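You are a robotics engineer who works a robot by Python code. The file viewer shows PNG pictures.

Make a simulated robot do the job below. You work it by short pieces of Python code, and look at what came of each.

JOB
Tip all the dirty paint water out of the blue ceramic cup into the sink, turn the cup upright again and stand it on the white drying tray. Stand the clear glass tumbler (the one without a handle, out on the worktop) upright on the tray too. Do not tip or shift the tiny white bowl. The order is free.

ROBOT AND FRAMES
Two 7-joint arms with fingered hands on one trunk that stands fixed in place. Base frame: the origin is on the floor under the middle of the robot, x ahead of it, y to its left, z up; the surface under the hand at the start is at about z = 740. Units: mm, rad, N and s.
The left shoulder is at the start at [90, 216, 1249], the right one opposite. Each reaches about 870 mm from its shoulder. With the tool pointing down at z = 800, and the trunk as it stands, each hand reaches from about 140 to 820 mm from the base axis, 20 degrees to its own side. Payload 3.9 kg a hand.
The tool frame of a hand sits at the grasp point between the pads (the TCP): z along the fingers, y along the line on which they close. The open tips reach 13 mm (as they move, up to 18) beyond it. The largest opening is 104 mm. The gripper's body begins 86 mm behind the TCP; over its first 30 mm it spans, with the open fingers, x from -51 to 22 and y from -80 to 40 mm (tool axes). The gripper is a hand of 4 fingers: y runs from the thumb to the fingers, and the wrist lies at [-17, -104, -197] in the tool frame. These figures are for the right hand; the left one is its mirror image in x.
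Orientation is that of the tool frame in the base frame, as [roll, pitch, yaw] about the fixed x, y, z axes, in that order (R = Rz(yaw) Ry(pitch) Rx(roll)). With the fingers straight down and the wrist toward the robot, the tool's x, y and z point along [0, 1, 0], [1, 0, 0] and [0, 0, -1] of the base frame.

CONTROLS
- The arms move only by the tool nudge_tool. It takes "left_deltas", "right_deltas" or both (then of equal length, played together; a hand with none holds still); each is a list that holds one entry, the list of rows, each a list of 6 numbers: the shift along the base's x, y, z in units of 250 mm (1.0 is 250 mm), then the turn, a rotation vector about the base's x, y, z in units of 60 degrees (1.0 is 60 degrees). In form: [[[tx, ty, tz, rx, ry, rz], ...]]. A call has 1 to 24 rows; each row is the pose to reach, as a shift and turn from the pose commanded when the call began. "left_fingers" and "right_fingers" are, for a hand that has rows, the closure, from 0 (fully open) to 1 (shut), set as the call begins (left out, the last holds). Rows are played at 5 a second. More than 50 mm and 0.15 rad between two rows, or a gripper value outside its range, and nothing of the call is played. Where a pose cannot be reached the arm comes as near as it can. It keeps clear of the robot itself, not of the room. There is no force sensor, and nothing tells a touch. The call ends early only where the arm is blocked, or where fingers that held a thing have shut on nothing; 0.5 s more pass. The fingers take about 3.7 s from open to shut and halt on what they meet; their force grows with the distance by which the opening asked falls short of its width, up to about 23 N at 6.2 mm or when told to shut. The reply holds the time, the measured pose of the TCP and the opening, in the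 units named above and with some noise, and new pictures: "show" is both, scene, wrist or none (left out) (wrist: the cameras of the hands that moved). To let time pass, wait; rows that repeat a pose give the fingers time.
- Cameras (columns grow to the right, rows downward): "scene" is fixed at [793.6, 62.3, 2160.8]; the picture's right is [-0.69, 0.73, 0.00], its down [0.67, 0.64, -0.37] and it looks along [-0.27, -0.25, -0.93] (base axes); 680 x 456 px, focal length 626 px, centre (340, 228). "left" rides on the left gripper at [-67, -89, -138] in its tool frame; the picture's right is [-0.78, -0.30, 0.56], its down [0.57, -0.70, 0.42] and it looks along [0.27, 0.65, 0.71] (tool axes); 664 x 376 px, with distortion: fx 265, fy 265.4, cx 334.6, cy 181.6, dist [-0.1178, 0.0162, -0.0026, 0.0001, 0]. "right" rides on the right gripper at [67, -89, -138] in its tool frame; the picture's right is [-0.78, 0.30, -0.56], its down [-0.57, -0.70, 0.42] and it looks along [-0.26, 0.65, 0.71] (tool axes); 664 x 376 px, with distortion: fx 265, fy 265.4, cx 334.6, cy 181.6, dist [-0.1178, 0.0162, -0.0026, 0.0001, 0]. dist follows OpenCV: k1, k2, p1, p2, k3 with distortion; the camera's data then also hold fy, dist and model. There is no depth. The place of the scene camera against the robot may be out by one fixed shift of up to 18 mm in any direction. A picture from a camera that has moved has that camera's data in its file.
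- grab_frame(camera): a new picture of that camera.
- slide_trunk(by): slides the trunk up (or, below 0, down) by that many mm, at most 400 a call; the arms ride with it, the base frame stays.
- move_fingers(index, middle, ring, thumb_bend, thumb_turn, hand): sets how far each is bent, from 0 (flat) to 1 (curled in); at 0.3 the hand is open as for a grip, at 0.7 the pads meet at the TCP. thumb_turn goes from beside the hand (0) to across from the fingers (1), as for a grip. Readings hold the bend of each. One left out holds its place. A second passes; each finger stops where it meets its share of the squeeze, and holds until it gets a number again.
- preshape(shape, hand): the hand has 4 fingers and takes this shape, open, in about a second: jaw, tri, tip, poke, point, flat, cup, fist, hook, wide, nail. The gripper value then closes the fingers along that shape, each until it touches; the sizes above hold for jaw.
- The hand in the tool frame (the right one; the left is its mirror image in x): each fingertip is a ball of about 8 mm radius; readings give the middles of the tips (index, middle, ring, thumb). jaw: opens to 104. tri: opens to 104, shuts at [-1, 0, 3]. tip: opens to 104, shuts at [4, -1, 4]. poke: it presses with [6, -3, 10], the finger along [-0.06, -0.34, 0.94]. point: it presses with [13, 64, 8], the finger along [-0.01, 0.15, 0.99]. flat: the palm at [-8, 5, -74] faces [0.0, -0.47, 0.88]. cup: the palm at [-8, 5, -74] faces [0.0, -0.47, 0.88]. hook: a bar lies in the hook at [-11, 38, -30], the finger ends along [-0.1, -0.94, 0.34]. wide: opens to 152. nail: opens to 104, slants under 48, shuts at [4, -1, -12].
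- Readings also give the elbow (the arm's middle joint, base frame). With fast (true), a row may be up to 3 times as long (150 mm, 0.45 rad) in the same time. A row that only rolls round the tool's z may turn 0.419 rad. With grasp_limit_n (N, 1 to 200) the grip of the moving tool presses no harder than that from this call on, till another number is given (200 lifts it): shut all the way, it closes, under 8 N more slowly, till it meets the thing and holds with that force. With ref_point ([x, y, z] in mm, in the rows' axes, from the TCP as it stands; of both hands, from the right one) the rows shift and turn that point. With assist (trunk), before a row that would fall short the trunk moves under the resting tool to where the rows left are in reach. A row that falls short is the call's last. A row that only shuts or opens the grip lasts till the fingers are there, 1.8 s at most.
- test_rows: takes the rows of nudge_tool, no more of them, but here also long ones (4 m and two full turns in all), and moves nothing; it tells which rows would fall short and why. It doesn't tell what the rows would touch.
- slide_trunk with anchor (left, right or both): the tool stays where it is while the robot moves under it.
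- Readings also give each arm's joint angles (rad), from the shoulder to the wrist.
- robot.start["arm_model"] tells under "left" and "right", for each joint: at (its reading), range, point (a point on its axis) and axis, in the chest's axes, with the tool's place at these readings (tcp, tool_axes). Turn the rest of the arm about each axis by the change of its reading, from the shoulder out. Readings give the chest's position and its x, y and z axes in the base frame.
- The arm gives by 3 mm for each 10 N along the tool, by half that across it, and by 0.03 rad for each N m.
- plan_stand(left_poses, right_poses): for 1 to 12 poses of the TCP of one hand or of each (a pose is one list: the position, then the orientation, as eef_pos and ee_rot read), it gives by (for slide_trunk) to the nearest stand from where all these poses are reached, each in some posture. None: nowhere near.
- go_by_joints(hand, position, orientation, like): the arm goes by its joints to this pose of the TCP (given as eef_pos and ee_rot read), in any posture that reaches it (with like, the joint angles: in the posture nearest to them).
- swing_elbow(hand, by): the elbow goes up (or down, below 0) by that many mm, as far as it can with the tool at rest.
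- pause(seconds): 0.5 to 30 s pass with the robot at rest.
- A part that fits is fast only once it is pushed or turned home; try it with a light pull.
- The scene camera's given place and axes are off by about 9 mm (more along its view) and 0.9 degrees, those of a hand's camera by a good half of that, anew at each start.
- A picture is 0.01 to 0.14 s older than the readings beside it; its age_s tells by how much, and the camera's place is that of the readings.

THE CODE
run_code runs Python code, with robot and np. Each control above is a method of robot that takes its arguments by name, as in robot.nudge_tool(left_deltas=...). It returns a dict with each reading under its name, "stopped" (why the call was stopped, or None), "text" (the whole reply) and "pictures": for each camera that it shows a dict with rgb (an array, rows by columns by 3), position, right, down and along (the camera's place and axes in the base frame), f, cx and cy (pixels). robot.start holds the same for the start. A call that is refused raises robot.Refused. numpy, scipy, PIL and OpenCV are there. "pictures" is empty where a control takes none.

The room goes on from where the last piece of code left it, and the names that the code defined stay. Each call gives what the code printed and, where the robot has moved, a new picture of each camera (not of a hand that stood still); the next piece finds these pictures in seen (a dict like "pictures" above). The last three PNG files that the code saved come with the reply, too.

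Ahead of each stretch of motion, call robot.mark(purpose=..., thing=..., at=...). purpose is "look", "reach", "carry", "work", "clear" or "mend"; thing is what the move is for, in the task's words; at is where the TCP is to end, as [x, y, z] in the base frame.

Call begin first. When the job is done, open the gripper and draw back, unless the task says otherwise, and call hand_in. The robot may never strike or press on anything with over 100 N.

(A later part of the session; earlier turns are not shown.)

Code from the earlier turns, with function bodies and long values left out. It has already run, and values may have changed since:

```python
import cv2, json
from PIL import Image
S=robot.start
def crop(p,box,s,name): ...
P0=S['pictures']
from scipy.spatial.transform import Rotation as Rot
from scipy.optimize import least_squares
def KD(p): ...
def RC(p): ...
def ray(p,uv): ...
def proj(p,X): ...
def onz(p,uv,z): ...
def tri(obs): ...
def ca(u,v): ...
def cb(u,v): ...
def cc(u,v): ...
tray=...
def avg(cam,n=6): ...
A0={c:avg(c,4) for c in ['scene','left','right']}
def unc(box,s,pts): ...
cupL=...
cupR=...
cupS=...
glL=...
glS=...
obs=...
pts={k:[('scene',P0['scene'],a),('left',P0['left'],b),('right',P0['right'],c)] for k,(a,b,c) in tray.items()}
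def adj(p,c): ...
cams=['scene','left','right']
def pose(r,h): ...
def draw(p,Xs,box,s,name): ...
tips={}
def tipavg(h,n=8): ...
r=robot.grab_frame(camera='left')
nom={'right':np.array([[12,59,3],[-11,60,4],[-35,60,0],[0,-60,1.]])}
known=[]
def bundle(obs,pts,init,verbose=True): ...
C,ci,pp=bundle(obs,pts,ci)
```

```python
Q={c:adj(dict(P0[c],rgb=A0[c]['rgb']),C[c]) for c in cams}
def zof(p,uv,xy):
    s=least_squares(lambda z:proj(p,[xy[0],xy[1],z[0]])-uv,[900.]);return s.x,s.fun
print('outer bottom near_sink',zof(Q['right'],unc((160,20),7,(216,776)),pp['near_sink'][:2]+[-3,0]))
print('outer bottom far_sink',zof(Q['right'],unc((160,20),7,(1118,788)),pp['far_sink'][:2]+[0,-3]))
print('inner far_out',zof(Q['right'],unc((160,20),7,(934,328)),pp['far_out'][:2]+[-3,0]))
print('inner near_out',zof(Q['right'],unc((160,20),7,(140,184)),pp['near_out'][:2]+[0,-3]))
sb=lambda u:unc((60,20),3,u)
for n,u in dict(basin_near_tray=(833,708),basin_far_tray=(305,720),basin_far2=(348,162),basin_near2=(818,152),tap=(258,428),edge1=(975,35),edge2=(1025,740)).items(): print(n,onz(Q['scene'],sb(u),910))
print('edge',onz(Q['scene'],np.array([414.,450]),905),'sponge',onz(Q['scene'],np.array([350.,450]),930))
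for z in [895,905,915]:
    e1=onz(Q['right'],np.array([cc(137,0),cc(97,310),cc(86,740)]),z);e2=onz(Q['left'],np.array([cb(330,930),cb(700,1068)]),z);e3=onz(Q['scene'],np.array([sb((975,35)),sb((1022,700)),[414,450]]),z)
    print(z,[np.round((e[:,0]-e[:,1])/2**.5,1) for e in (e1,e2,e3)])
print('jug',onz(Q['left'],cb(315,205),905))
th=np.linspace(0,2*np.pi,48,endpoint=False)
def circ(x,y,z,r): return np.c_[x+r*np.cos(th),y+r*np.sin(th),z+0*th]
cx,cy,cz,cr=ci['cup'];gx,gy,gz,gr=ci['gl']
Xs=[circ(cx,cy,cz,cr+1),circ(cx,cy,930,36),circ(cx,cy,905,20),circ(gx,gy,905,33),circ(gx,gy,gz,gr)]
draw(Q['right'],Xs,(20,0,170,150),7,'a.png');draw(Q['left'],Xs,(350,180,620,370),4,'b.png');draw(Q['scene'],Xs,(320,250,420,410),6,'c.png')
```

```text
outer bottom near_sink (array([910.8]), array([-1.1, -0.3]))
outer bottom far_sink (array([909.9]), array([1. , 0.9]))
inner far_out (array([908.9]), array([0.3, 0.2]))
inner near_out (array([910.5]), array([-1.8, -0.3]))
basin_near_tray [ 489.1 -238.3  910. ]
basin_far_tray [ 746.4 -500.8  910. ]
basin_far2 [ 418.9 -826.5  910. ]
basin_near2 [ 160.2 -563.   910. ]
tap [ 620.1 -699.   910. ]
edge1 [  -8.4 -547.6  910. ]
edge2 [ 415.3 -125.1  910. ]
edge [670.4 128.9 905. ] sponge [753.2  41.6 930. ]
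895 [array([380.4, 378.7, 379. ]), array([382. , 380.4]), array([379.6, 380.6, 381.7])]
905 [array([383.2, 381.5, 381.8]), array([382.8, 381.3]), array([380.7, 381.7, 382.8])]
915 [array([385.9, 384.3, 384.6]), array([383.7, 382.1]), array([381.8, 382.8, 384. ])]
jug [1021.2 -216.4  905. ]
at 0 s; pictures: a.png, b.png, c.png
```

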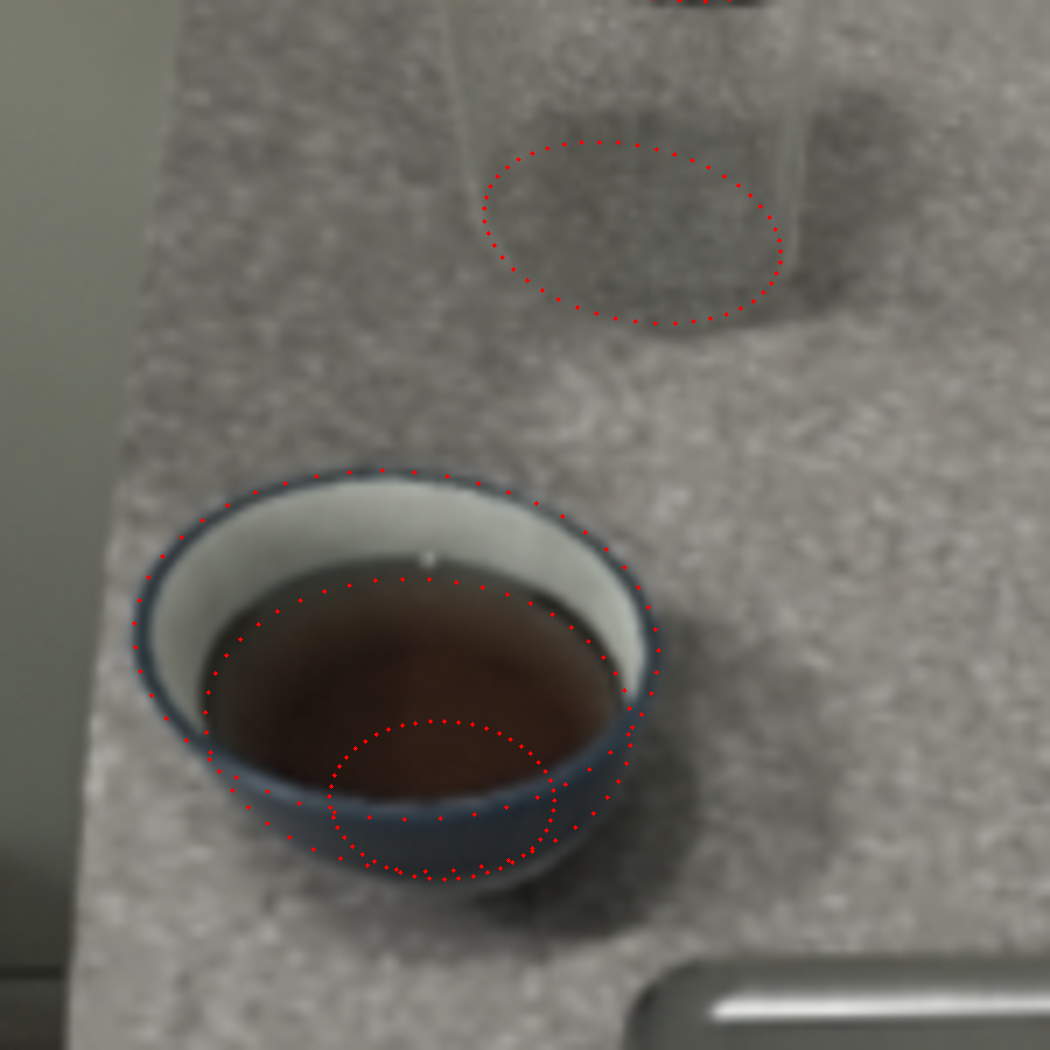

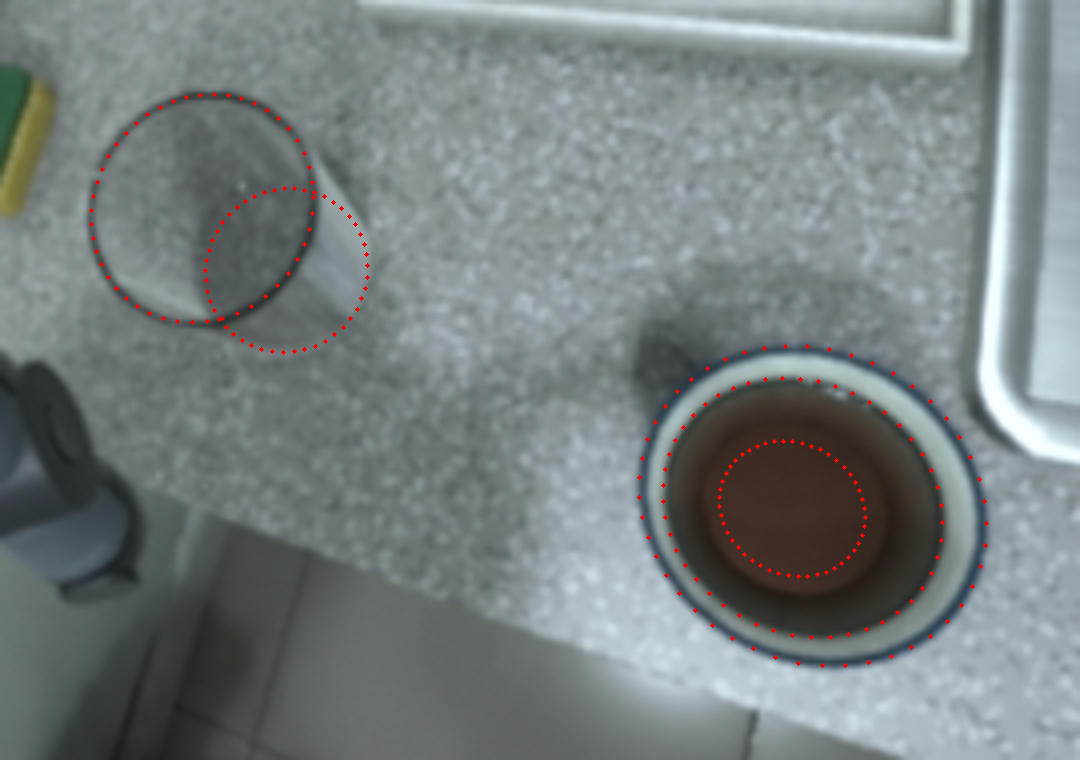

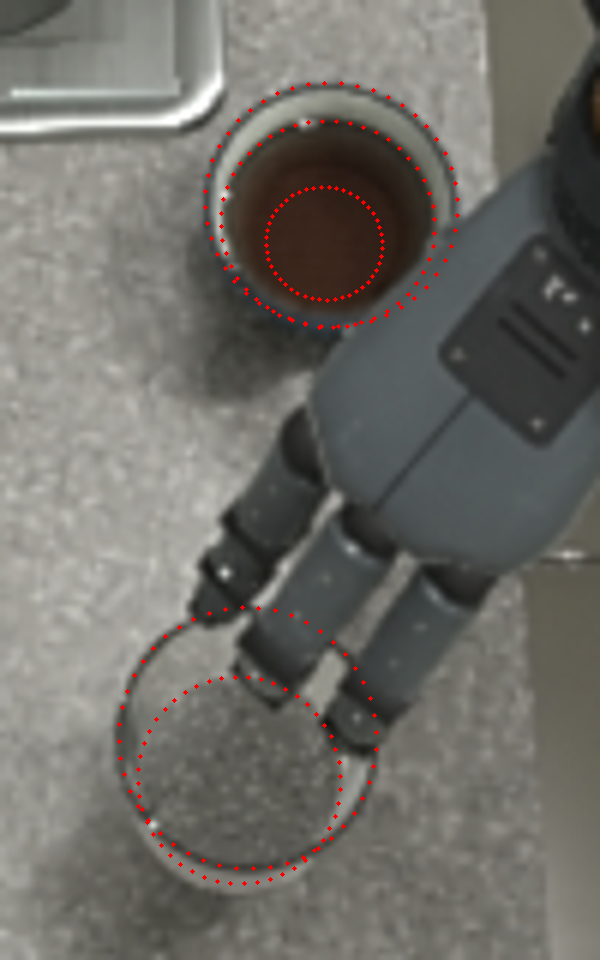

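```python
def UV(X): X=np.array(X);return np.array([(X[0]-X[1])/2**.5,(X[0]+X[1])/2**.5,*X[2:]])
def XY(u,v,z): return np.array([(u+v)/2**.5,(v-u)/2**.5,z])
def onv(p,uv,v):
    d=ray(p,uv);o=p['position'];n=np.array([1,1,0])/2**.5;return o+d*(v-o@n)/(d@n)
for u in [(463,272),(440,205),(380,155),(290,130),(222,140)]: X=onv(Q['scene'],sb(u),-56);print('spout',X,UV(X))
for z in [1350,1400,1450]: print('cab',UV(onz(Q['scene'],sb((180,500)),z)))
def Rz(a): return Rot.from_euler('z',a,degrees=True).as_matrix()
def Rx(a): return Rot.from_euler('x',a,degrees=True).as_matrix()
RD=np.array([[0,1,0],[1,0,0],[0,0,-1.]])
def Rg(psi,lean): return Rz(psi)@Rx(lean)@RD   # lean>0: wrist leans to the right of the closing line
def eul(R): return Rot.from_matrix(R).as_euler('xyz')
cmd={h:pose(S,h) for h in ['left','right']}
def rows(h,poses):
    t0,R0=cmd[h]
    return [[ [float(v) for v in np.r_[(t-t0)/250,Rot.from_matrix(R@R0.T).as_rotvec()/np.radians(60)]] for t,R in poses]]
AL=20
Rc=Rg(15,AL);e=Rz(15)@[0,1,0]
tc=np.array([cx,cy,cz-14])+7*e
rim_t=Rc.T@(np.array([cx,cy,cz])-tc);print('rim in tool',rim_t,'wrist',tc+Rc@[-17,-104,-197])
def cup_pose(rim,psi,tilt):
    R=Rg(psi,AL-tilt);return np.array(rim)-R@rim_t,R
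for psi in [30,45,60]:
    pr=XY(665,45,1010)
    seq=[(tc+[0,0,70],Rc),(tc,Rc),(tc+[0,0,50],Rc),cup_pose(pr,psi,0)]+[cup_pose(pr+[0,0,a/5],psi,a) for a in (30,60,90,115)]+[cup_pose(pr,psi,50),cup_pose(pr,psi,0),cup_pose(XY(690,275,1010),20,0),cup_pose(XY(690,275,958),20,0)]
    print(psi,robot.test_rows(right_deltas=rows('right',seq))['text'])
    t,R=seq[7];print(' tcp',t,'wrist',t+R@[-17,-104,-197],UV(t+R@[-17,-104,-197]),'cam',UV(t+R@[67,-89,-138]))
for psi in [-10,10]:
    Rl=Rg(psi,-45);tg=np.array([gx,gy,gz-28])
    seq=[(tg+[0,0,80],Rl),(tg,Rl),(tg+[0,0,50],Rl),(XY(650,368,1020),Rl),(XY(650,368,974),Rl)]
    print(psi,robot.test_rows(left_deltas=rows('left',seq))['text'])
```

```text
spout [ 485.7 -564.9 1113.3] [ 742.9  -56.  1113.3]
spout [ 485.5 -564.7 1188.3] [ 742.6  -56.  1188.3]
spout [ 502.7 -581.9 1239.9] [ 766.9  -56.  1239.9]
spout [ 534.3 -613.5 1265.7] [ 811.7  -56.  1265.7]
spout [ 563.  -642.2 1258.3] [ 852.2  -56.  1258.3]
cab [ 820.4  213.9 1350. ]
cab [ 801.8  238.  1400. ]
cab [ 783.1  262.2 1450. ]
rim in tool [ -1.8  -0.  -15.5] wrist [ 410.8 -234.5 1119. ]
30 every row is in reach
right fingertips at the last pose, as now bent (base frame): [[731.0, -256.0, 946.0], [739.0, -275.0, 937.0], [746.0, -298.0, 932.0], [623.0, -308.0, 944.0]]
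 tcp [ 509.9 -452.  1032.6] wrist [ 320.9 -332.7 1032.3] [ 462.2   -8.3 1032.3] cam [529.9 -10.9 953.8]
45 every row is in reach
right fingertips at the last pose, as now bent (base frame): [[731.0, -256.0, 946.0], [739.0, -275.0, 937.0], [746.0, -298.0, 932.0], [623.0, -308.0, 944.0]]
 tcp [ 513.1 -449.5 1032.6] wrist [ 299.8 -383.2 1032.3] [ 482.9  -59.  1032.3] cam [549.  -44.  953.8]
60 every row is in reach
right fingertips at the last pose, as now bent (base frame): [[731.0, -256.0, 946.0], [739.0, -275.0, 937.0], [746.0, -298.0, 932.0], [623.0, -308.0, 944.0]]
 tcp [ 515.6 -446.2 1032.6] wrist [ 292.4 -437.4 1032.3] [ 516.  -102.6 1032.3] cam [576.  -71.  953.8]
-10 every row is in reach
left fingertips at the last pose, as now bent (base frame): [[776.0, -219.0, 981.0], [779.0, -203.0, 964.0], [783.0, -184.0, 950.0], [660.0, -188.0, 974.0]]
10 every row is in reach
left fingertips at the last pose, as now bent (base frame): [[779.0, -198.0, 981.0], [778.0, -183.0, 964.0], [774.0, -163.0, 950.0], [660.0, -209.0, 974.0]]
at 0 s; pictures: scene
```

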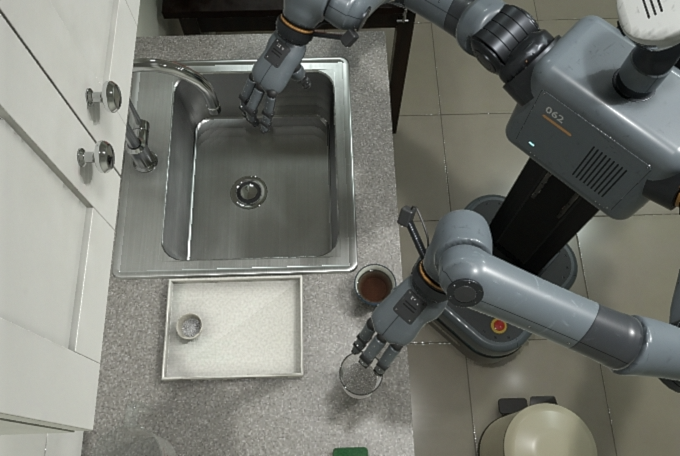

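```python
from scipy.interpolate import PchipInterpolator
def ease(n):
    s=np.arange(1,n+1)/n;return (1-np.cos(np.pi*s))/2
def curve(keys,n,knots=None):
    keys=np.array(keys,float)
    if knots is None: knots=np.r_[0,np.cumsum(np.linalg.norm(np.diff(keys,axis=0),axis=1))]
    knots=np.array(knots,float)/knots[-1]
    return PchipInterpolator(knots,keys)(ease(n))
def tposes(keys,n,knots=None): return [(k[:3],Rg(k[3],k[4])) for k in curve(keys,n,knots)]
def go(show='none',**kw):
    global last
    a={};P={}
    for h in ['left','right']:
        if h in kw: P[h]=kw.pop(h);a[h+'_deltas']=rows(h,P[h])
    if show!='none': a['show']=show
    r=robot.nudge_tool(**a,**kw);last=r
    for h in P:
        t,R=pose(r,h)
        cmd[h]=(t,R) if r['stopped'] else (np.array(P[h][-1][0]),P[h][-1][1])
        print(h,'stopped',r['stopped'],'t',r['clock'],'pos',t,'err',t-P[h][-1][0],np.degrees(Rot.from_matrix(R@P[h][-1][1].T).as_rotvec()),'w',r[h+'_gripper_width'])
        print('  tips',r[h+'_fingertips'],'bend',r[h+'_bend'],'q',r[h+'_joint angles'],'elbow',r[h+'_elbow'],'chest',r['chest position'])
    if r['stopped']: print(r['text'])
    return r
Rc=Rg(10,AL);e=Rz(10)@[0,1,0]
tc=np.array([cx,cy,cz-14])+7*e
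pre=tc+[0,0,55]
robot.mark(purpose='reach',thing='blue ceramic cup',at=tc.tolist())
r=go(right=tposes([[*cmd['right'][0],0,0],[*(pre+[-18,-60,50]),8,16],[*pre,10,AL]],14))
```

```text
right stopped None t 3.3 pos [ 489.6 -128.9  995.2] err [-0.7 -1.9  0.5] [-0.1  0.1 -0.1] w 103.8
  tips [[12.1, 58.9, 2.6], [-10.8, 60.0, 4.0], [-35.6, 59.7, 0.4], [0.2, -60.6, 1.0]] bend [0.3, 0.3, 0.3, 0.3, 0.98] q [-1.014, 2.375, 0.627, 2.272, 0.552, -0.284, 1.95] elbow [198.0, -438.9, 1367.3] chest [0.3, -0.4, 1228.4]
at 3 s; pictures: scene, right
```

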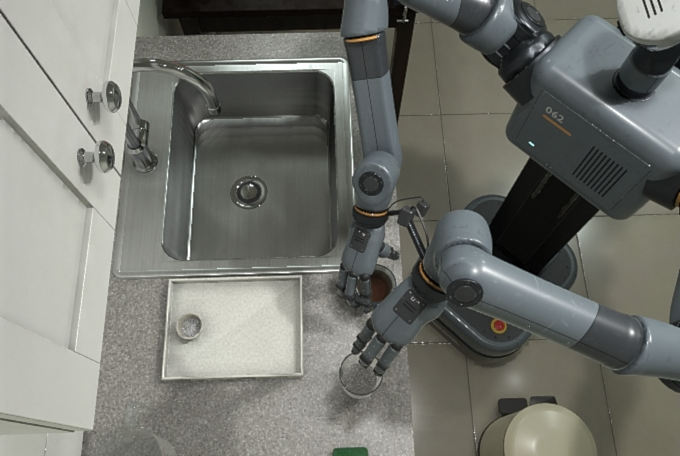

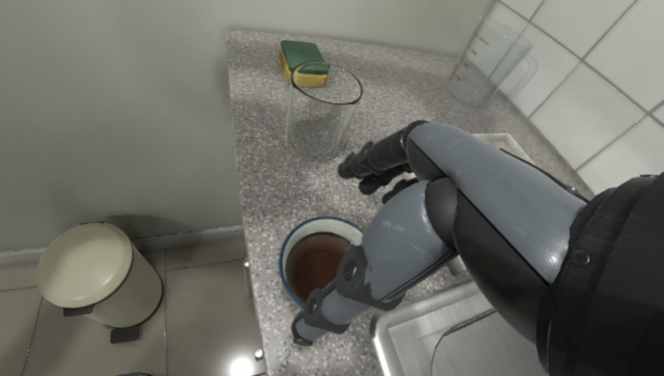

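```python
A1={c:avg(c,3) for c in cams}
Q1={c:adj(A1[c],C[c]) for c in cams}
t,R=pose(last,'right');print((A1['right']['position']-t)@R,(A1['right']['position']-cmd['right'][0])@cmd['right'][1])
Xs=[circ(cx,cy,cz,cr)[::2],circ(gx,gy,904,35)[::2],circ(gx,gy,gz,gr)[::2]]
draw(Q1['right'],Xs,(260,200,390,330),7,'a.png');draw(Q1['right'],Xs,(260,40,390,170),7,'b.png');draw(Q1['left'],Xs,(440,200,664,376),4,'c.png')
```

```text
[  67.6  -89.3 -138.1] [  66.5  -89.9 -139.3]
at 3 s; pictures: a.png, b.png, c.png
```

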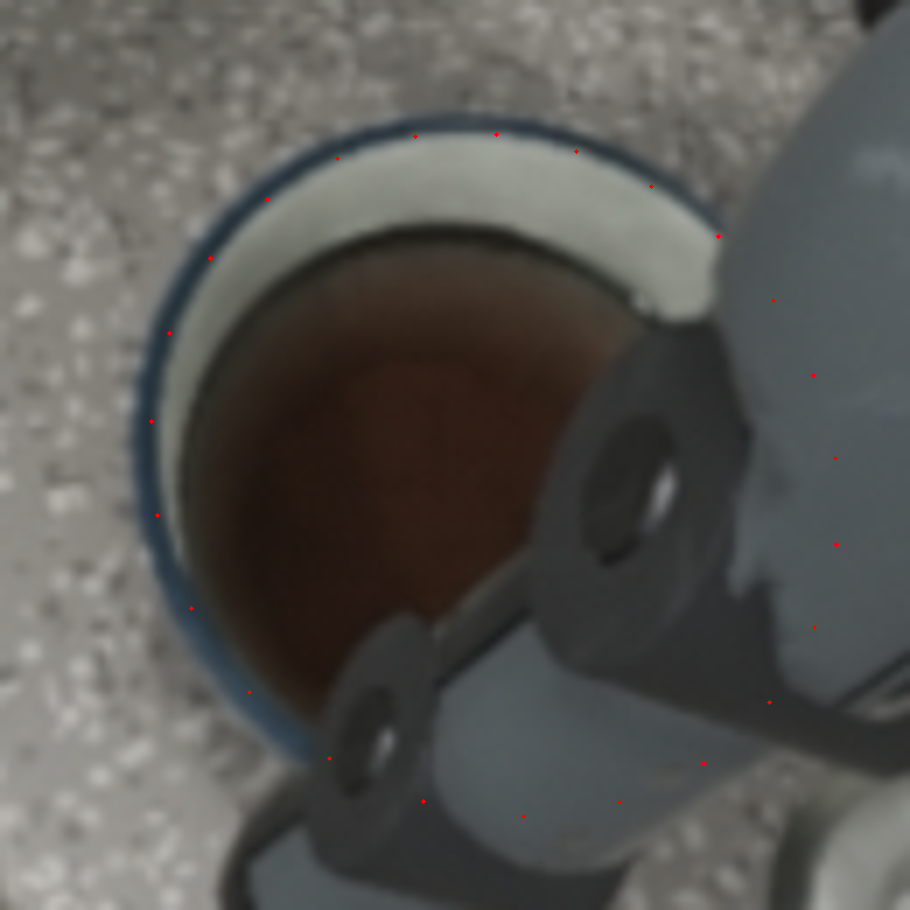

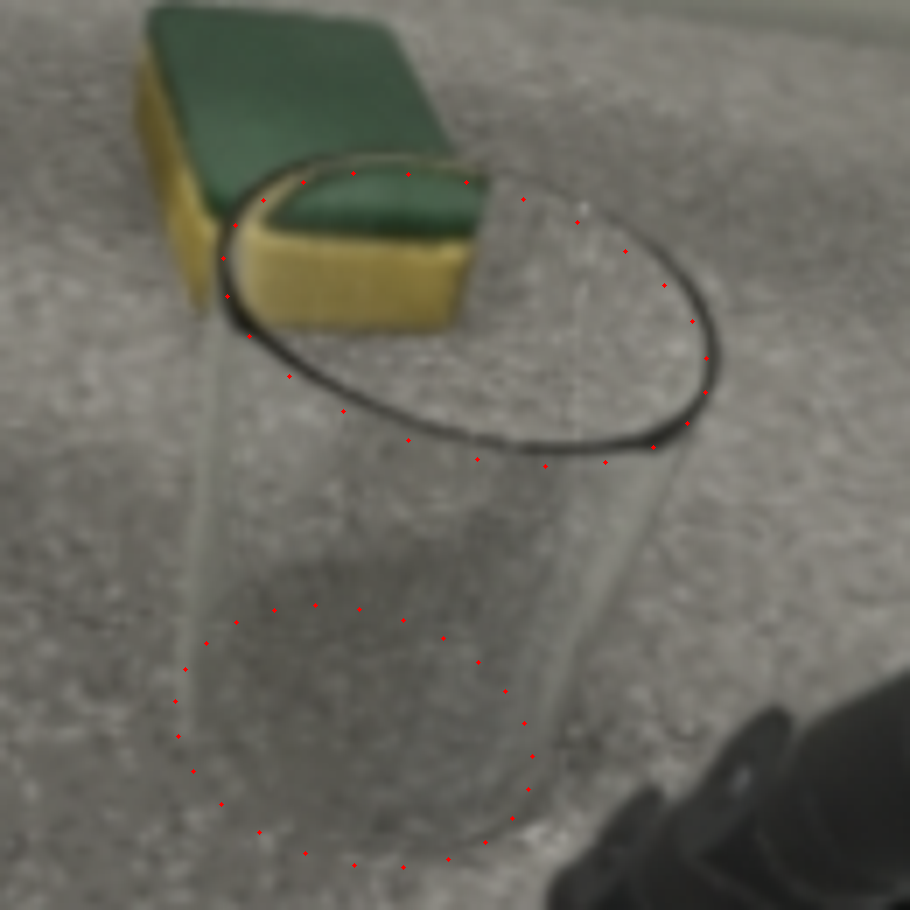

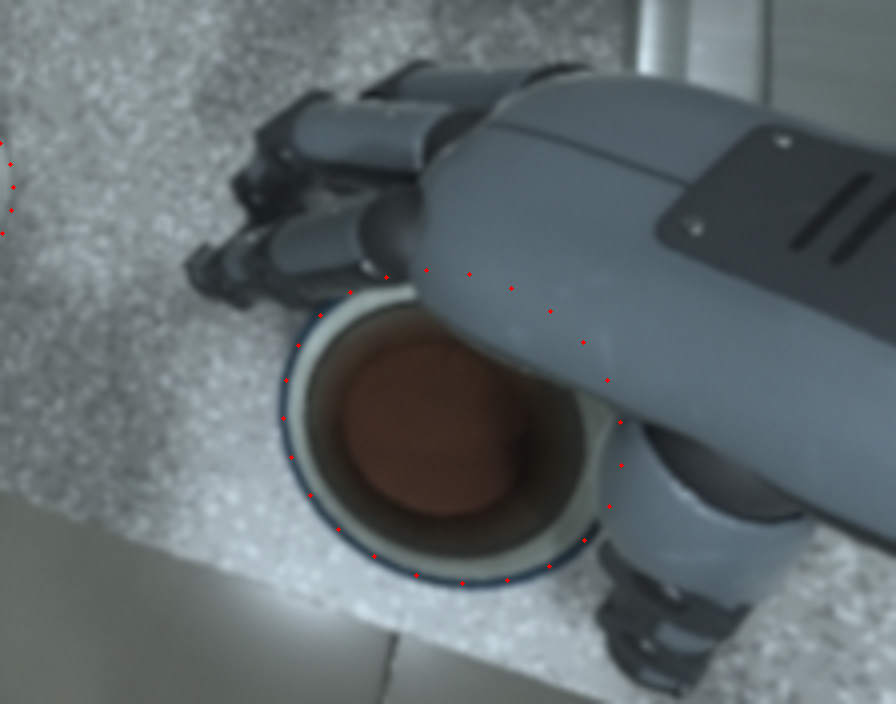

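```python
obs['cup'].append(('right',A1['right'],unc((260,200),7,[(146,440),(162,330),(210,250),(270,190),(340,148),(455,122),(570,140),(650,177),(712,225),(160,540),(200,630),(270,720)])))
obs['gl'].append(('right',A1['right'],unc((260,40),7,[(224,265),(245,200),(310,161),(520,182),(650,243),(698,298),(714,360),(690,420),(570,449),(440,432),(340,394),(255,338)])))
C,ci,pp=bundle(obs,pts,ci)
cx,cy,cz,cr=ci['cup'];gx,gy,gz,gr=ci['gl']
tc=np.array([cx,cy,cz-15])+7.5*e
print(tc,pre)
assert np.linalg.norm((tc-pre)[:2])<5
robot.mark(purpose='reach',thing='blue ceramic cup',at=tc.tolist())
r=go(right=tposes([[*pre,10,AL],[*(tc+[0,0,30]),10,AL],[*tc,10,AL]],6))
A2={c:avg(c,2) for c in cams}
crop(A2['right'],(240,110,460,360),4,'a.png');crop(A2['left'],(440,200,664,376),4,'b.png')
```

```text
cost 22.67378975555527 154
scene [-7.27, -2.46, 14.47, -0.45, 0.23, 0.27] [5.3 6.4 3.8 0.3 0.3 0.2]
left [-0.93, 5.55, -0.8, -0.4, -0.13, 0.52] [1.1 1.  1.7 0.2 0.2 0.1]
right [-0.34, -3.58, -3.65, 0.18, -0.3, 0.47] [0.7 1.  1.5 0.2 0.1 0.1]
cup [490.72, -133.46, 956.13, 40.7] [1.2 0.7 2.  0.2]
gl [642.8, -34.07, 1001.4, 38.9] [1.5 0.8 1.7 0.3]
near_sink [573.43, -258.45, 927.82] [1.5 0.9 2.2]
far_sink [761.33, -446.05, 927.76] [2.2 1.6 2.2]
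far_out [901.4, -308.02, 927.86] [2.6 1.4 2.2]
near_out [712.0, -120.0, 927.81] [1.9 1.  2.2]
bowl [798.31, -345.15, 938.04] [2.2 1.3 2.5]
drain [472.74, -553.63, 732.72] [2.2 2.7 6.6]
[ 489.4 -126.1  941.1] [ 490.3 -127.   994.7]
right stopped None t 4.9 pos [ 489.3 -127.9  942.2] err [-0.1 -1.8  1.1] [-0.1 -0.1 -0.1] w 103.8
  tips [[12.1, 58.9, 2.6], [-10.8, 60.0, 4.0], [-35.6, 59.7, 0.4], [0.2, -60.6, 1.0]] bend [0.3, 0.3, 0.3, 0.3, 0.98] q [-1.161, 2.499, 0.592, 2.096, -0.117, -0.206, 2.59] elbow [227.3, -420.2, 1353.9] chest [0.1, -0.2, 1228.5]
at 5 s; pictures: scene, right, a.png, b.png
```

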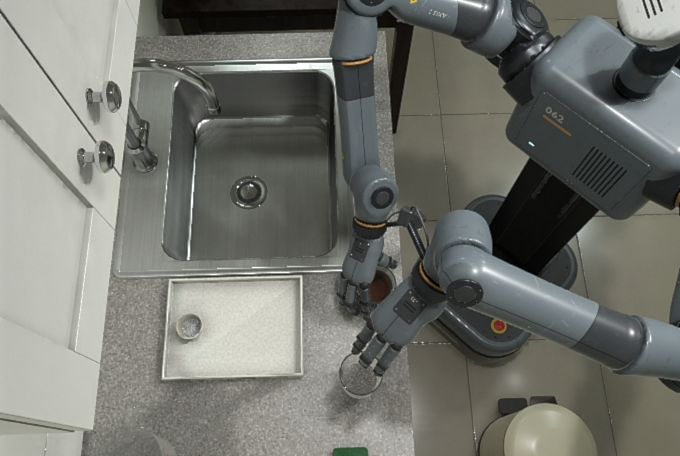

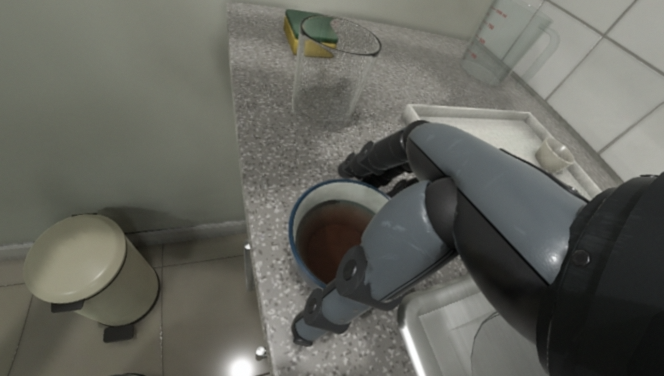

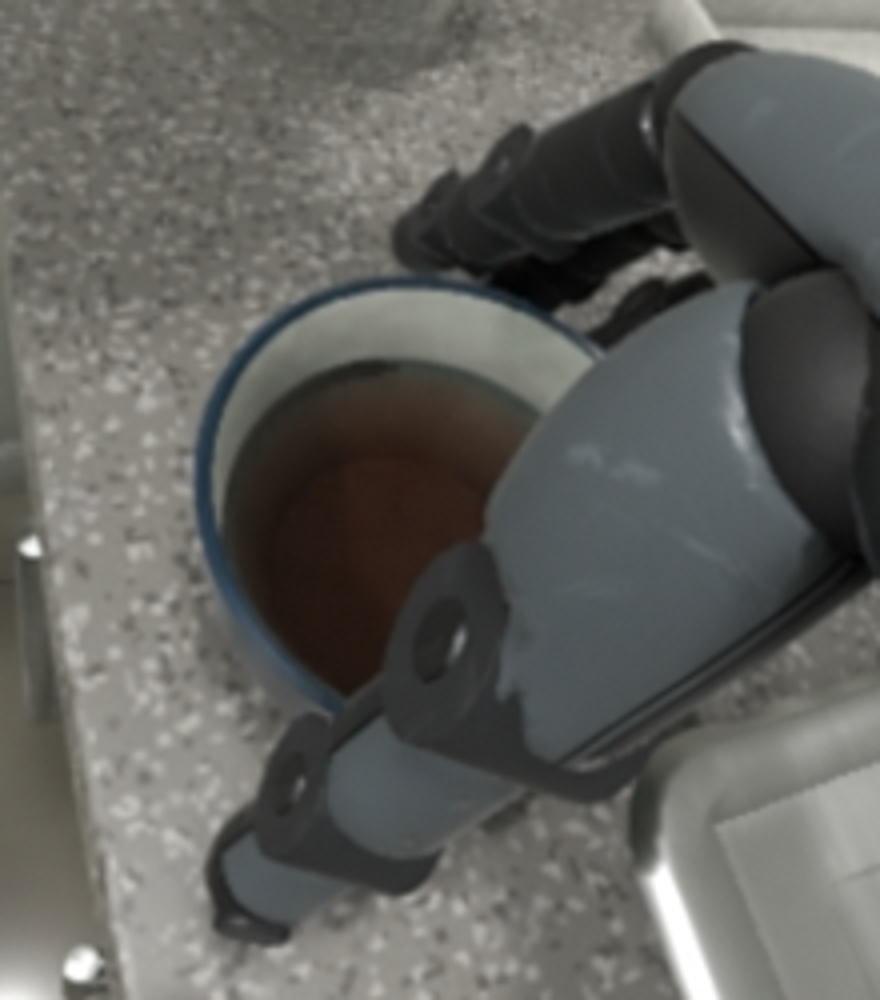

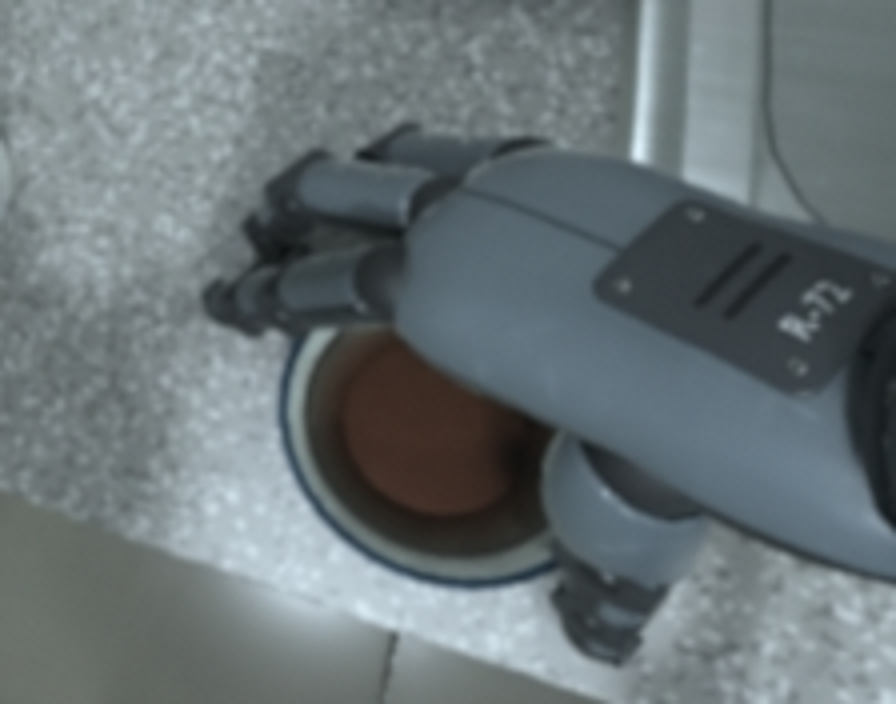

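```python
AM=S['arm_model']
def fk(h,q,chest=np.array([0,0,1228.3])):
    m=AM[h];R=np.eye(3);t=np.zeros(3);P=[];A=[]
    for i in range(7):
        p=np.array(m['point'][i]);a=np.array(m['axis'][i]);P.append(R@p+t+chest);A.append(R@a)
        Ri=Rot.from_rotvec(a/np.linalg.norm(a)*(q[i]-m['at'][i])).as_matrix()
        t=t+R@(p-Ri@p);R=R@Ri
    return R@np.array(m['tcp'])+t+chest,R@np.array(m['tool_axes']).T,np.array(P),np.array(A)
def ik(h,q0,t,R,w=3):
    lo,hi=np.array(AM[h]['range']).T;q0=np.clip(q0,lo+1e-3,hi-1e-3)
    def f(q):
        a,b,_,_=fk(h,q);return np.r_[a-t,300*Rot.from_matrix(b@R.T).as_rotvec(),w*(q-q0),.5*(q-(lo+hi)/2)/(hi-lo)*2]
    s=least_squares(f,q0,bounds=(lo,hi));return s.x,np.linalg.norm(s.fun[:6])
q=np.array(last['right_joint angles']);print(fk('right',q)[0],fk('right',q)[2])
rim0=np.array([cx,cy,cz]);rim_t=Rc.T@(rim0-tc)
def cposes(keys,n,knots=None): return [cup_pose(k[:3],k[3],k[4]) for k in curve(keys,n,knots)]
K1=[[*rim0,10,0],[*(rim0+[0,0,35]),10,0]]
K2=[K1[-1],[*XY(520,175,1003),5,0],[*XY(615,75,1000),0,5]]
K3=[K2[-1],[*XY(630,58,997),5,28],[*XY(645,48,998),20,75],[*XY(655,45,1008),30,112]]
K4=[K3[-1],[*XY(655,85,1015),25,50],[*XY(675,200,1015),20,5],[*XY(690,275,985),20,0]]
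seq=cposes(K1,2)+cposes(K2,6)+cposes(K3,10,[0,.2,.75,1])+cposes(K4,6)
print(robot.test_rows(right_deltas=rows('right',seq))['text'])
sp=np.array([[486,-565,z] for z in (1113,1150,1190)]+[[503,-582,1240]])
for t,R in seq:
    q,err=ik('right',q,t,R);P=fk('right',q)[2]
    line=np.r_[np.linspace(P[3],P[5],12),np.linspace(P[5],t+R@[-15,30,-80],8)]
    print(np.round(q,2).tolist(),round(err,1),'wrist',P[5],'elbow',P[3],'tap',np.linalg.norm(line[:,None]-sp,axis=2).min().round())
```

```text
[ 488.3 -126.4  942.7] [[  69.8 -153.4 1228.4]
 [  50.9 -219.3 1240.2]
 [  97.7 -280.3 1280.4]
 [ 229.  -418.5 1354.7]
 [ 294.8 -382.6 1270. ]
 [ 399.6 -226.1 1121.6]
 [ 429.7 -205.6 1080.4]]
right hand would fall short: row 22, 23, 24 (row 22: joint 1, 2 at its end (1 is at the shoulder); short by 6.0 mm and 0.017 rad; another posture of the arm reaches the last pose; with assist the robot looks for a place from which the rows are in reach)
right fingertips at the last pose, as now bent (base frame): [[731.0, -255.0, 972.0], [739.0, -275.0, 963.0], [747.0, -297.0, 959.0], [623.0, -307.0, 970.0]]
[-1.07, 2.5, 0.54, 2.12, -0.08, -0.18, 2.58] 0.0 wrist [ 401.1 -226.  1137.5] elbow [ 223.4 -415.5 1367.9] tap 307.0
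[-0.95, 2.5, 0.47, 2.15, -0.03, -0.16, 2.58] 0.0 wrist [ 401.1 -226.  1155. ] elbow [ 215.7 -412.  1382.6] tap 313.0
[-0.92, 2.46, 0.42, 2.16, -0.04, -0.14, 2.56] 0.0 wrist [ 400.  -241.2 1157.7] elbow [ 205.2 -420.2 1383. ] tap 307.0
[-0.81, 2.35, 0.28, 2.16, -0.06, -0.07, 2.52] 0.0 wrist [ 397.1 -283.1 1164. ] elbow [ 177.1 -439.1 1382.9] tap 284.0
[-0.62, 2.24, 0.04, 2.12, -0.11, 0.03, 2.48] 0.0 wrist [ 393.2 -340.6 1167. ] elbow [ 143.2 -459.1 1376.5] tap 243.0
[-0.38, 2.17, -0.25, 2.07, -0.15, 0.12, 2.44] 0.1 wrist [ 388.6 -393.6 1168.7] elbow [ 118.1 -469.7 1372.1] tap 194.0
[-0.2, 2.16, -0.46, 2.02, -0.15, 0.16, 2.38] 0.1 wrist [ 384.9 -429.8 1169.8] elbow [ 105.7 -473.1 1371.1] tap 157.0
[-0.16, 2.15, -0.52, 2.0, -0.15, 0.18, 2.36] 0.0 wrist [ 383.6 -442.8 1169.9] elbow [ 102.3 -474.  1370.6] tap 143.0
[-0.2, 2.19, -0.49, 2.01, -0.16, 0.15, 2.36] 0.0 wrist [ 383.8 -438.2 1172.3] elbow [ 106.5 -468.6 1378.5] tap 145.0
[-0.28, 2.29, -0.43, 2.03, -0.19, 0.07, 2.36] 0.0 wrist [ 383.7 -424.6 1176.7] elbow [ 119.8 -451.3 1399.9] tap 151.0
[-0.37, 2.45, -0.38, 2.07, -0.21, -0.07, 2.34] 0.0 wrist [ 381.4 -402.1 1177.1] elbow [ 141.7 -421.1 1426.6] tap 162.0
[-0.42, 2.57, -0.35, 2.16, -0.07, -0.27, 2.13] 0.1 wrist [ 376.  -377.2 1170.4] elbow [ 159.4 -396.5 1441.2] tap 176.0
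[-0.47, 2.57, -0.3, 2.23, 0.04, -0.49, 1.87] 0.0 wrist [ 367.4 -356.  1156.9] elbow [ 166.2 -396.6 1437.7] tap 188.0
[-0.56, 2.57, -0.23, 2.26, -0.0, -0.73, 1.74] 0.0 wrist [ 355.  -337.5 1134.8] elbow [ 179.5 -398.1 1428.7] tap 200.0
[-0.74, 2.57, -0.13, 2.25, -0.09, -1.03, 1.62] 0.0 wrist [ 338.9 -323.5 1100.7] elbow [ 200.6 -402.  1409.3] tap 211.0
[-0.97, 2.57, -0.0, 2.19, -0.2, -1.33, 1.49] 0.0 wrist [ 324.1 -319.2 1059.9] elbow [ 222.4 -408.9 1378.9] tap 219.0
[-1.15, 2.57, 0.09, 2.11, -0.31, -1.51, 1.4] 0.3 wrist [ 316.3 -324.1 1028.5] elbow [ 234.2 -415.3 1352.1] tap 223.0
[-1.15, 2.57, 0.08, 2.1, -0.35, -1.55, 1.38] 8.2 wrist [ 312.6 -329.9 1026.3] elbow [ 233.8 -415.7 1352. ] tap 225.0
[-0.92, 2.4, 0.01, 2.19, -0.3, -1.2, 1.39] 0.0 wrist [ 328.3 -327.3 1076.5] elbow [ 188.1 -439.  1372.6] tap 217.0
[-0.68, 1.95, 0.2, 2.19, 0.5, -0.6, 0.78] 0.2 wrist [ 391.7 -374.  1175.1] elbow [  97.7 -495.3 1321.8] tap 193.0
[-0.74, 2.57, 0.01, 1.81, 0.7, 0.29, 1.47] 0.2 wrist [ 479.  -422.4 1194.6] elbow [ 203.1 -399.  1410.4] tap 143.0
[-1.15, 2.57, 0.41, 1.41, 0.39, 0.55, 1.96] 6.5 wrist [ 544.7 -424.6 1185. ] elbow [ 239.7 -408.1 1355.2] tap 146.0
[-1.15, 2.57, 0.45, 1.48, 0.48, 0.46, 1.91] 49.2 wrist [ 541.9 -402.3 1178.2] elbow [ 240.2 -407.2 1355.8] tap 163.0
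[-1.15, 2.57, 0.47, 1.51, 0.53, 0.41, 1.87] 65.4 wrist [ 539.8 -393.3 1174.7] elbow [ 240.4 -406.9 1356. ] tap 170.0
at 5 s; pictures: scene
```

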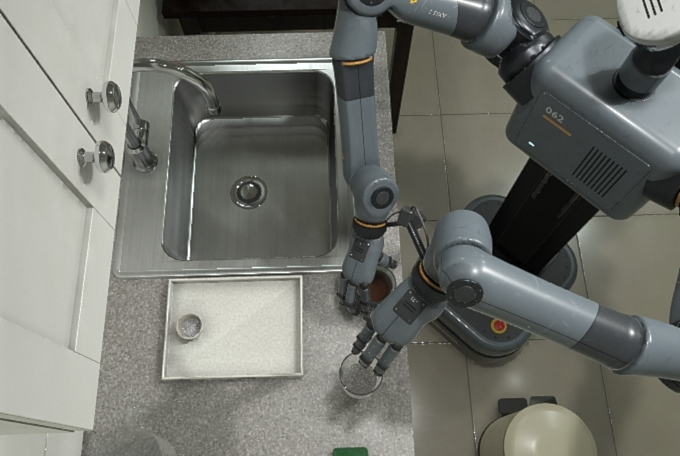

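```python
def selfmotion(h,q,t,R,sgn=-1,N=150):
    lo,hi=np.array(AM[h]['range']).T;out=[];prev=None
    for i in range(N):
        a,b,P,A=fk(h,q);J=np.r_[np.cross(A,a-P).T/300,A.T];n=np.linalg.svd(J)[2][-1]
        if prev is None:
            if (fk(h,q+.01*n)[2][3,2]-P[3,2])*sgn<0:n=-n
        elif n@prev<0:n=-n
        prev=n;out.append((q.copy(),P[3]))
        q=q+.05*n
        if (q<lo).any() or (q>hi).any():break
        a,b,P,A=fk(h,q);J=np.r_[np.cross(A,a-P).T/300,A.T]
        q=q+np.linalg.pinv(J)@np.r_[(t-a)/300,Rot.from_matrix(R@b.T).as_rotvec()]
    return out
q=np.array(last['right_joint angles']);QS=[]
for t,R in seq: q,_=ik('right',q,t,R);QS.append(q)
for i in [1,4,7,11,18,19]:
    o=selfmotion('right',QS[i],*seq[i]);print('row',i+1,len(o))
    for q,el in o[::15]+[o[-1]]: print('   ',np.round(q,2).tolist(),el)
```

```text
row 2 17
    [-0.95, 2.5, 0.47, 2.15, -0.03, -0.16, 2.58] [ 215.7 -412.  1382.6]
    [-1.13, 2.39, 0.68, 2.22, 0.39, -0.28, 2.06] [ 206.6 -435.6 1356.4]
    [-1.15, 2.39, 0.7, 2.23, 0.42, -0.29, 2.03] [ 205.9 -437.3 1354. ]
row 5 16
    [-0.62, 2.24, 0.04, 2.12, -0.11, 0.03, 2.48] [ 143.2 -459.1 1376.5]
    [-0.71, 2.19, 0.18, 2.02, -0.62, 0.13, 2.98] [ 140.6 -466.6 1364.6]
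    [-0.71, 2.19, 0.18, 2.02, -0.62, 0.13, 2.98] [ 140.6 -466.6 1364.6]
row 8 60
    [-0.16, 2.15, -0.52, 2.0, -0.15, 0.18, 2.36] [ 102.3 -474.  1370.6]
    [0.12, 2.05, -0.71, 1.93, -0.62, 0.28, 2.76] [  90.8 -488.1 1346. ]
    [0.64, 2.0, -1.19, 1.93, -0.83, 0.33, 2.91] [  85.  -494.6 1332.2]
    [1.17, 1.99, -1.7, 1.93, -0.94, 0.36, 2.96] [  82.1 -497.2 1325. ]
    [1.67, 2.0, -2.18, 1.91, -1.03, 0.39, 3.0] [  79.2 -498.6 1318.2]
row 12 89
    [-0.42, 2.57, -0.35, 2.16, -0.07, -0.27, 2.13] [ 159.4 -396.5 1441.2]
    [-0.33, 2.35, -0.34, 2.24, 0.34, -0.41, 1.57] [ 130.2 -439.7 1410.7]
    [-0.03, 2.07, -0.52, 2.3, 0.57, -0.61, 1.13] [  96.2 -484.6 1352.1]
    [0.5, 1.99, -1.03, 2.33, 0.58, -0.67, 1.03] [  88.2 -494.4 1332.4]
    [1.02, 1.98, -1.56, 2.34, 0.55, -0.7, 1.0] [  85.5 -497.3 1325.1]
    [1.55, 1.98, -2.1, 2.33, 0.52, -0.71, 0.97] [  83.1 -498.6 1319.1]
    [2.0, 2.0, -2.56, 2.31, 0.5, -0.73, 0.93] [  79.9 -499.5 1311.6]
row 19 11
    [-0.92, 2.4, 0.01, 2.19, -0.3, -1.2, 1.39] [ 188.1 -439.  1372.6]
    [-1.15, 2.18, 0.31, 2.16, -0.36, -1.16, 1.18] [ 150.9 -475.7 1333.7]
row 20 14
    [-0.68, 1.95, 0.2, 2.19, 0.5, -0.6, 0.78] [  97.7 -495.3 1321.8]
    [-1.14, 1.94, 0.66, 2.16, 0.5, -0.6, 0.76] [  96.6 -495.1 1319.9]
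at 5 s; pictures: none, as the robot has not moved
```

```python
def test(h,seq):
    r=robot.test_rows(**{h+'_deltas':rows(h,seq)});return r['text'].split('\n')[0][:170]
for v0,u0 in [(50,610),(20,600),(-10,600),(-40,595)]:
  for ret in [0,1,2]:
    K2=[K1[-1],[*XY(515,165,1003),5,0],[*XY(u0,v0,1000),0,5]]
    K3=[K2[-1],[*XY(u0+15,v0-15,997),5,28],[*XY(u0+35,v0-22,998),20,75],[*XY(u0+50,v0-25,1008),30,112]]
    if ret==0: K4=[K3[-1],[*XY(u0+20,v0,1025),25,50],[*XY(u0+10,v0+60,1035),20,15],[*XY(675,200,1025),20,0],[*XY(690,275,965),20,0]]
    if ret==1: K4=[K3[-1],[*XY(u0,v0-25,1025),25,50],[*XY(u0-10,v0,1035),20,10],[*XY(660,200,1025),20,0],[*XY(690,275,965),20,0]]
    if ret==2: K4=[K3[-1],[*XY(u0+40,v0+20,1015),25,50],[*XY(675,200,1015),20,5],[*XY(690,275,965),20,0]]
    seq=cposes(K1,1)+cposes(K2,5)+cposes(K3,7,[0,.2,.75,1])+cposes(K4,11)
    print(v0,u0,ret,test('right',seq))
print(robot.test_rows(right_deltas=rows('right',seq)))
```

```text
50 610 0 right hand would fall short: row 21, 22, 23, 24 (row 21: joint 1, 2 at its end (1 is at the shoulder); short by 32.0 mm and 0.0 rad; another posture of the arm reaches th
50 610 1 every row is in reach
50 610 2 right hand would fall short: row 21, 22, 23, 24 (row 21: joint 1, 2 at its end (1 is at the shoulder); short by 31.0 mm and 0.052 rad; another posture of the arm reaches 
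20 600 0 right hand would fall short: row 21, 22, 23, 24 (row 21: joint 1, 2 at its end (1 is at the shoulder); short by 27.0 mm and 0.0 rad; another posture of the arm reaches th
20 600 1 every row is in reach
20 600 2 right hand would fall short: row 21, 22, 23, 24 (row 21: joint 1, 2 at its end (1 is at the shoulder); short by 26.0 mm and 0.035 rad; another posture of the arm reaches 
-10 600 0 every row is in reach
-10 600 1 every row is in reach
-10 600 2 right hand would fall short: row 21, 22, 23, 24 (row 21: joint 1, 2 at its end (1 is at the shoulder); short by 22.0 mm and 0.035 rad; another posture of the arm reaches 
-40 595 0 every row is in reach
-40 595 1 every row is in reach
-40 595 2 every row is in reach
{'stopped': None, 'text': 'every row is in reach\nright fingertips at the last pose, as now bent (base frame): [[731.0, -255.0, 952.0], [739.0, -275.0, 943.0], [747.0, -297.0, 939.0], [623.0, -307.0, 950.0]]', 'every row is in reach': '', 'right fingertips at the last pose, as now bent (base frame)': [[731.0, -255.0, 952.0], [739.0, -275.0, 943.0], [747.0, -297.0, 939.0], [623.0, -307.0, 950.0]], 'pictures': {}}
at 5 s; pictures: scene
```

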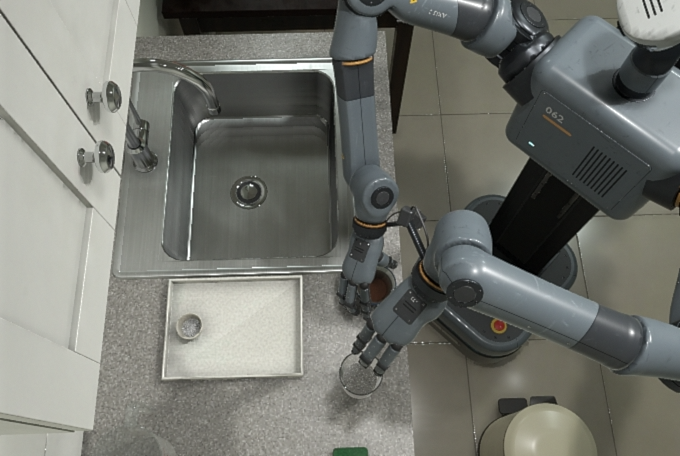

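```python
robot.mark(purpose='reach',thing='blue ceramic cup',at=tc.tolist())
r=go(right=[cmd['right']],right_fingers=1.0,grasp_limit_n=16)
print(r['text'])
A3={c:avg(c,2) for c in cams}
crop(A3['right'],(240,110,460,360),4,'a.png');crop(A3['left'],(440,200,664,376),4,'b.png')
```

```text
right stopped None t 7.0 pos [ 489.4 -128.   942.2] err [-0.  -1.9  1.1] [-0.1 -0.1 -0.1] w 75.1
  tips [[10.6, 40.9, 3.4], [-11.0, 43.0, 4.4], [-33.3, 35.4, -0.1], [-1.1, -48.0, 3.1]] bend [0.45, 0.43, 0.48, 0.38, 0.99] q [-1.159, 2.499, 0.592, 2.096, -0.115, -0.208, 2.587] elbow [231.1, -418.0, 1353.1] chest [0.1, -0.1, 1228.4]
clock: 7.0
left_eef_pos: [585.3, -37.4, 1186.3]
left_ee_rot: [-3.142, 0.0, 1.571]
left_gripper_width: 103.7
left_shape: jaw
left_bend: [0.3, 0.3, 0.3, 0.3, 0.98]
left_fingertips: [[-12.6, 59.0, 1.9], [11.2, 60.7, 3.6], [34.7, 60.1, -0.3], [0.8, -60.4, 1.2]]
left_joint angles: [1.669, 0.726, -1.068, 1.475, -1.96, 1.552, -2.073]
left_elbow: [359.1, 294.9, 1319.5]
right_eef_pos: [489.4, -128.0, 942.2]
right_ee_rot: [3.141, -0.347, 1.743]
right_gripper_width: 75.1
right_shape: jaw
right_bend: [0.45, 0.43, 0.48, 0.38, 0.99]
right_fingertips: [[10.6, 40.9, 3.4], [-11.0, 43.0, 4.4], [-33.3, 35.4, -0.1], [-1.1, -48.0, 3.1]]
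right_joint angles: [-1.159, 2.499, 0.592, 2.096, -0.115, -0.208, 2.587]
right_elbow: [231.1, -418.0, 1353.1]
right joints allow a turn about the tool's z of: [0.524, 0.0]
trunk travel left (down, up): [-680.0, 260.0]
chest position: [0.1, -0.1, 1228.4]
chest axes: [[1.0, 0.0, -0.0002], [0.0, 1.0, 0.0], [0.0002, 0.0, 1.0]]
at 7 s; pictures: scene, right, a.png, b.png
```

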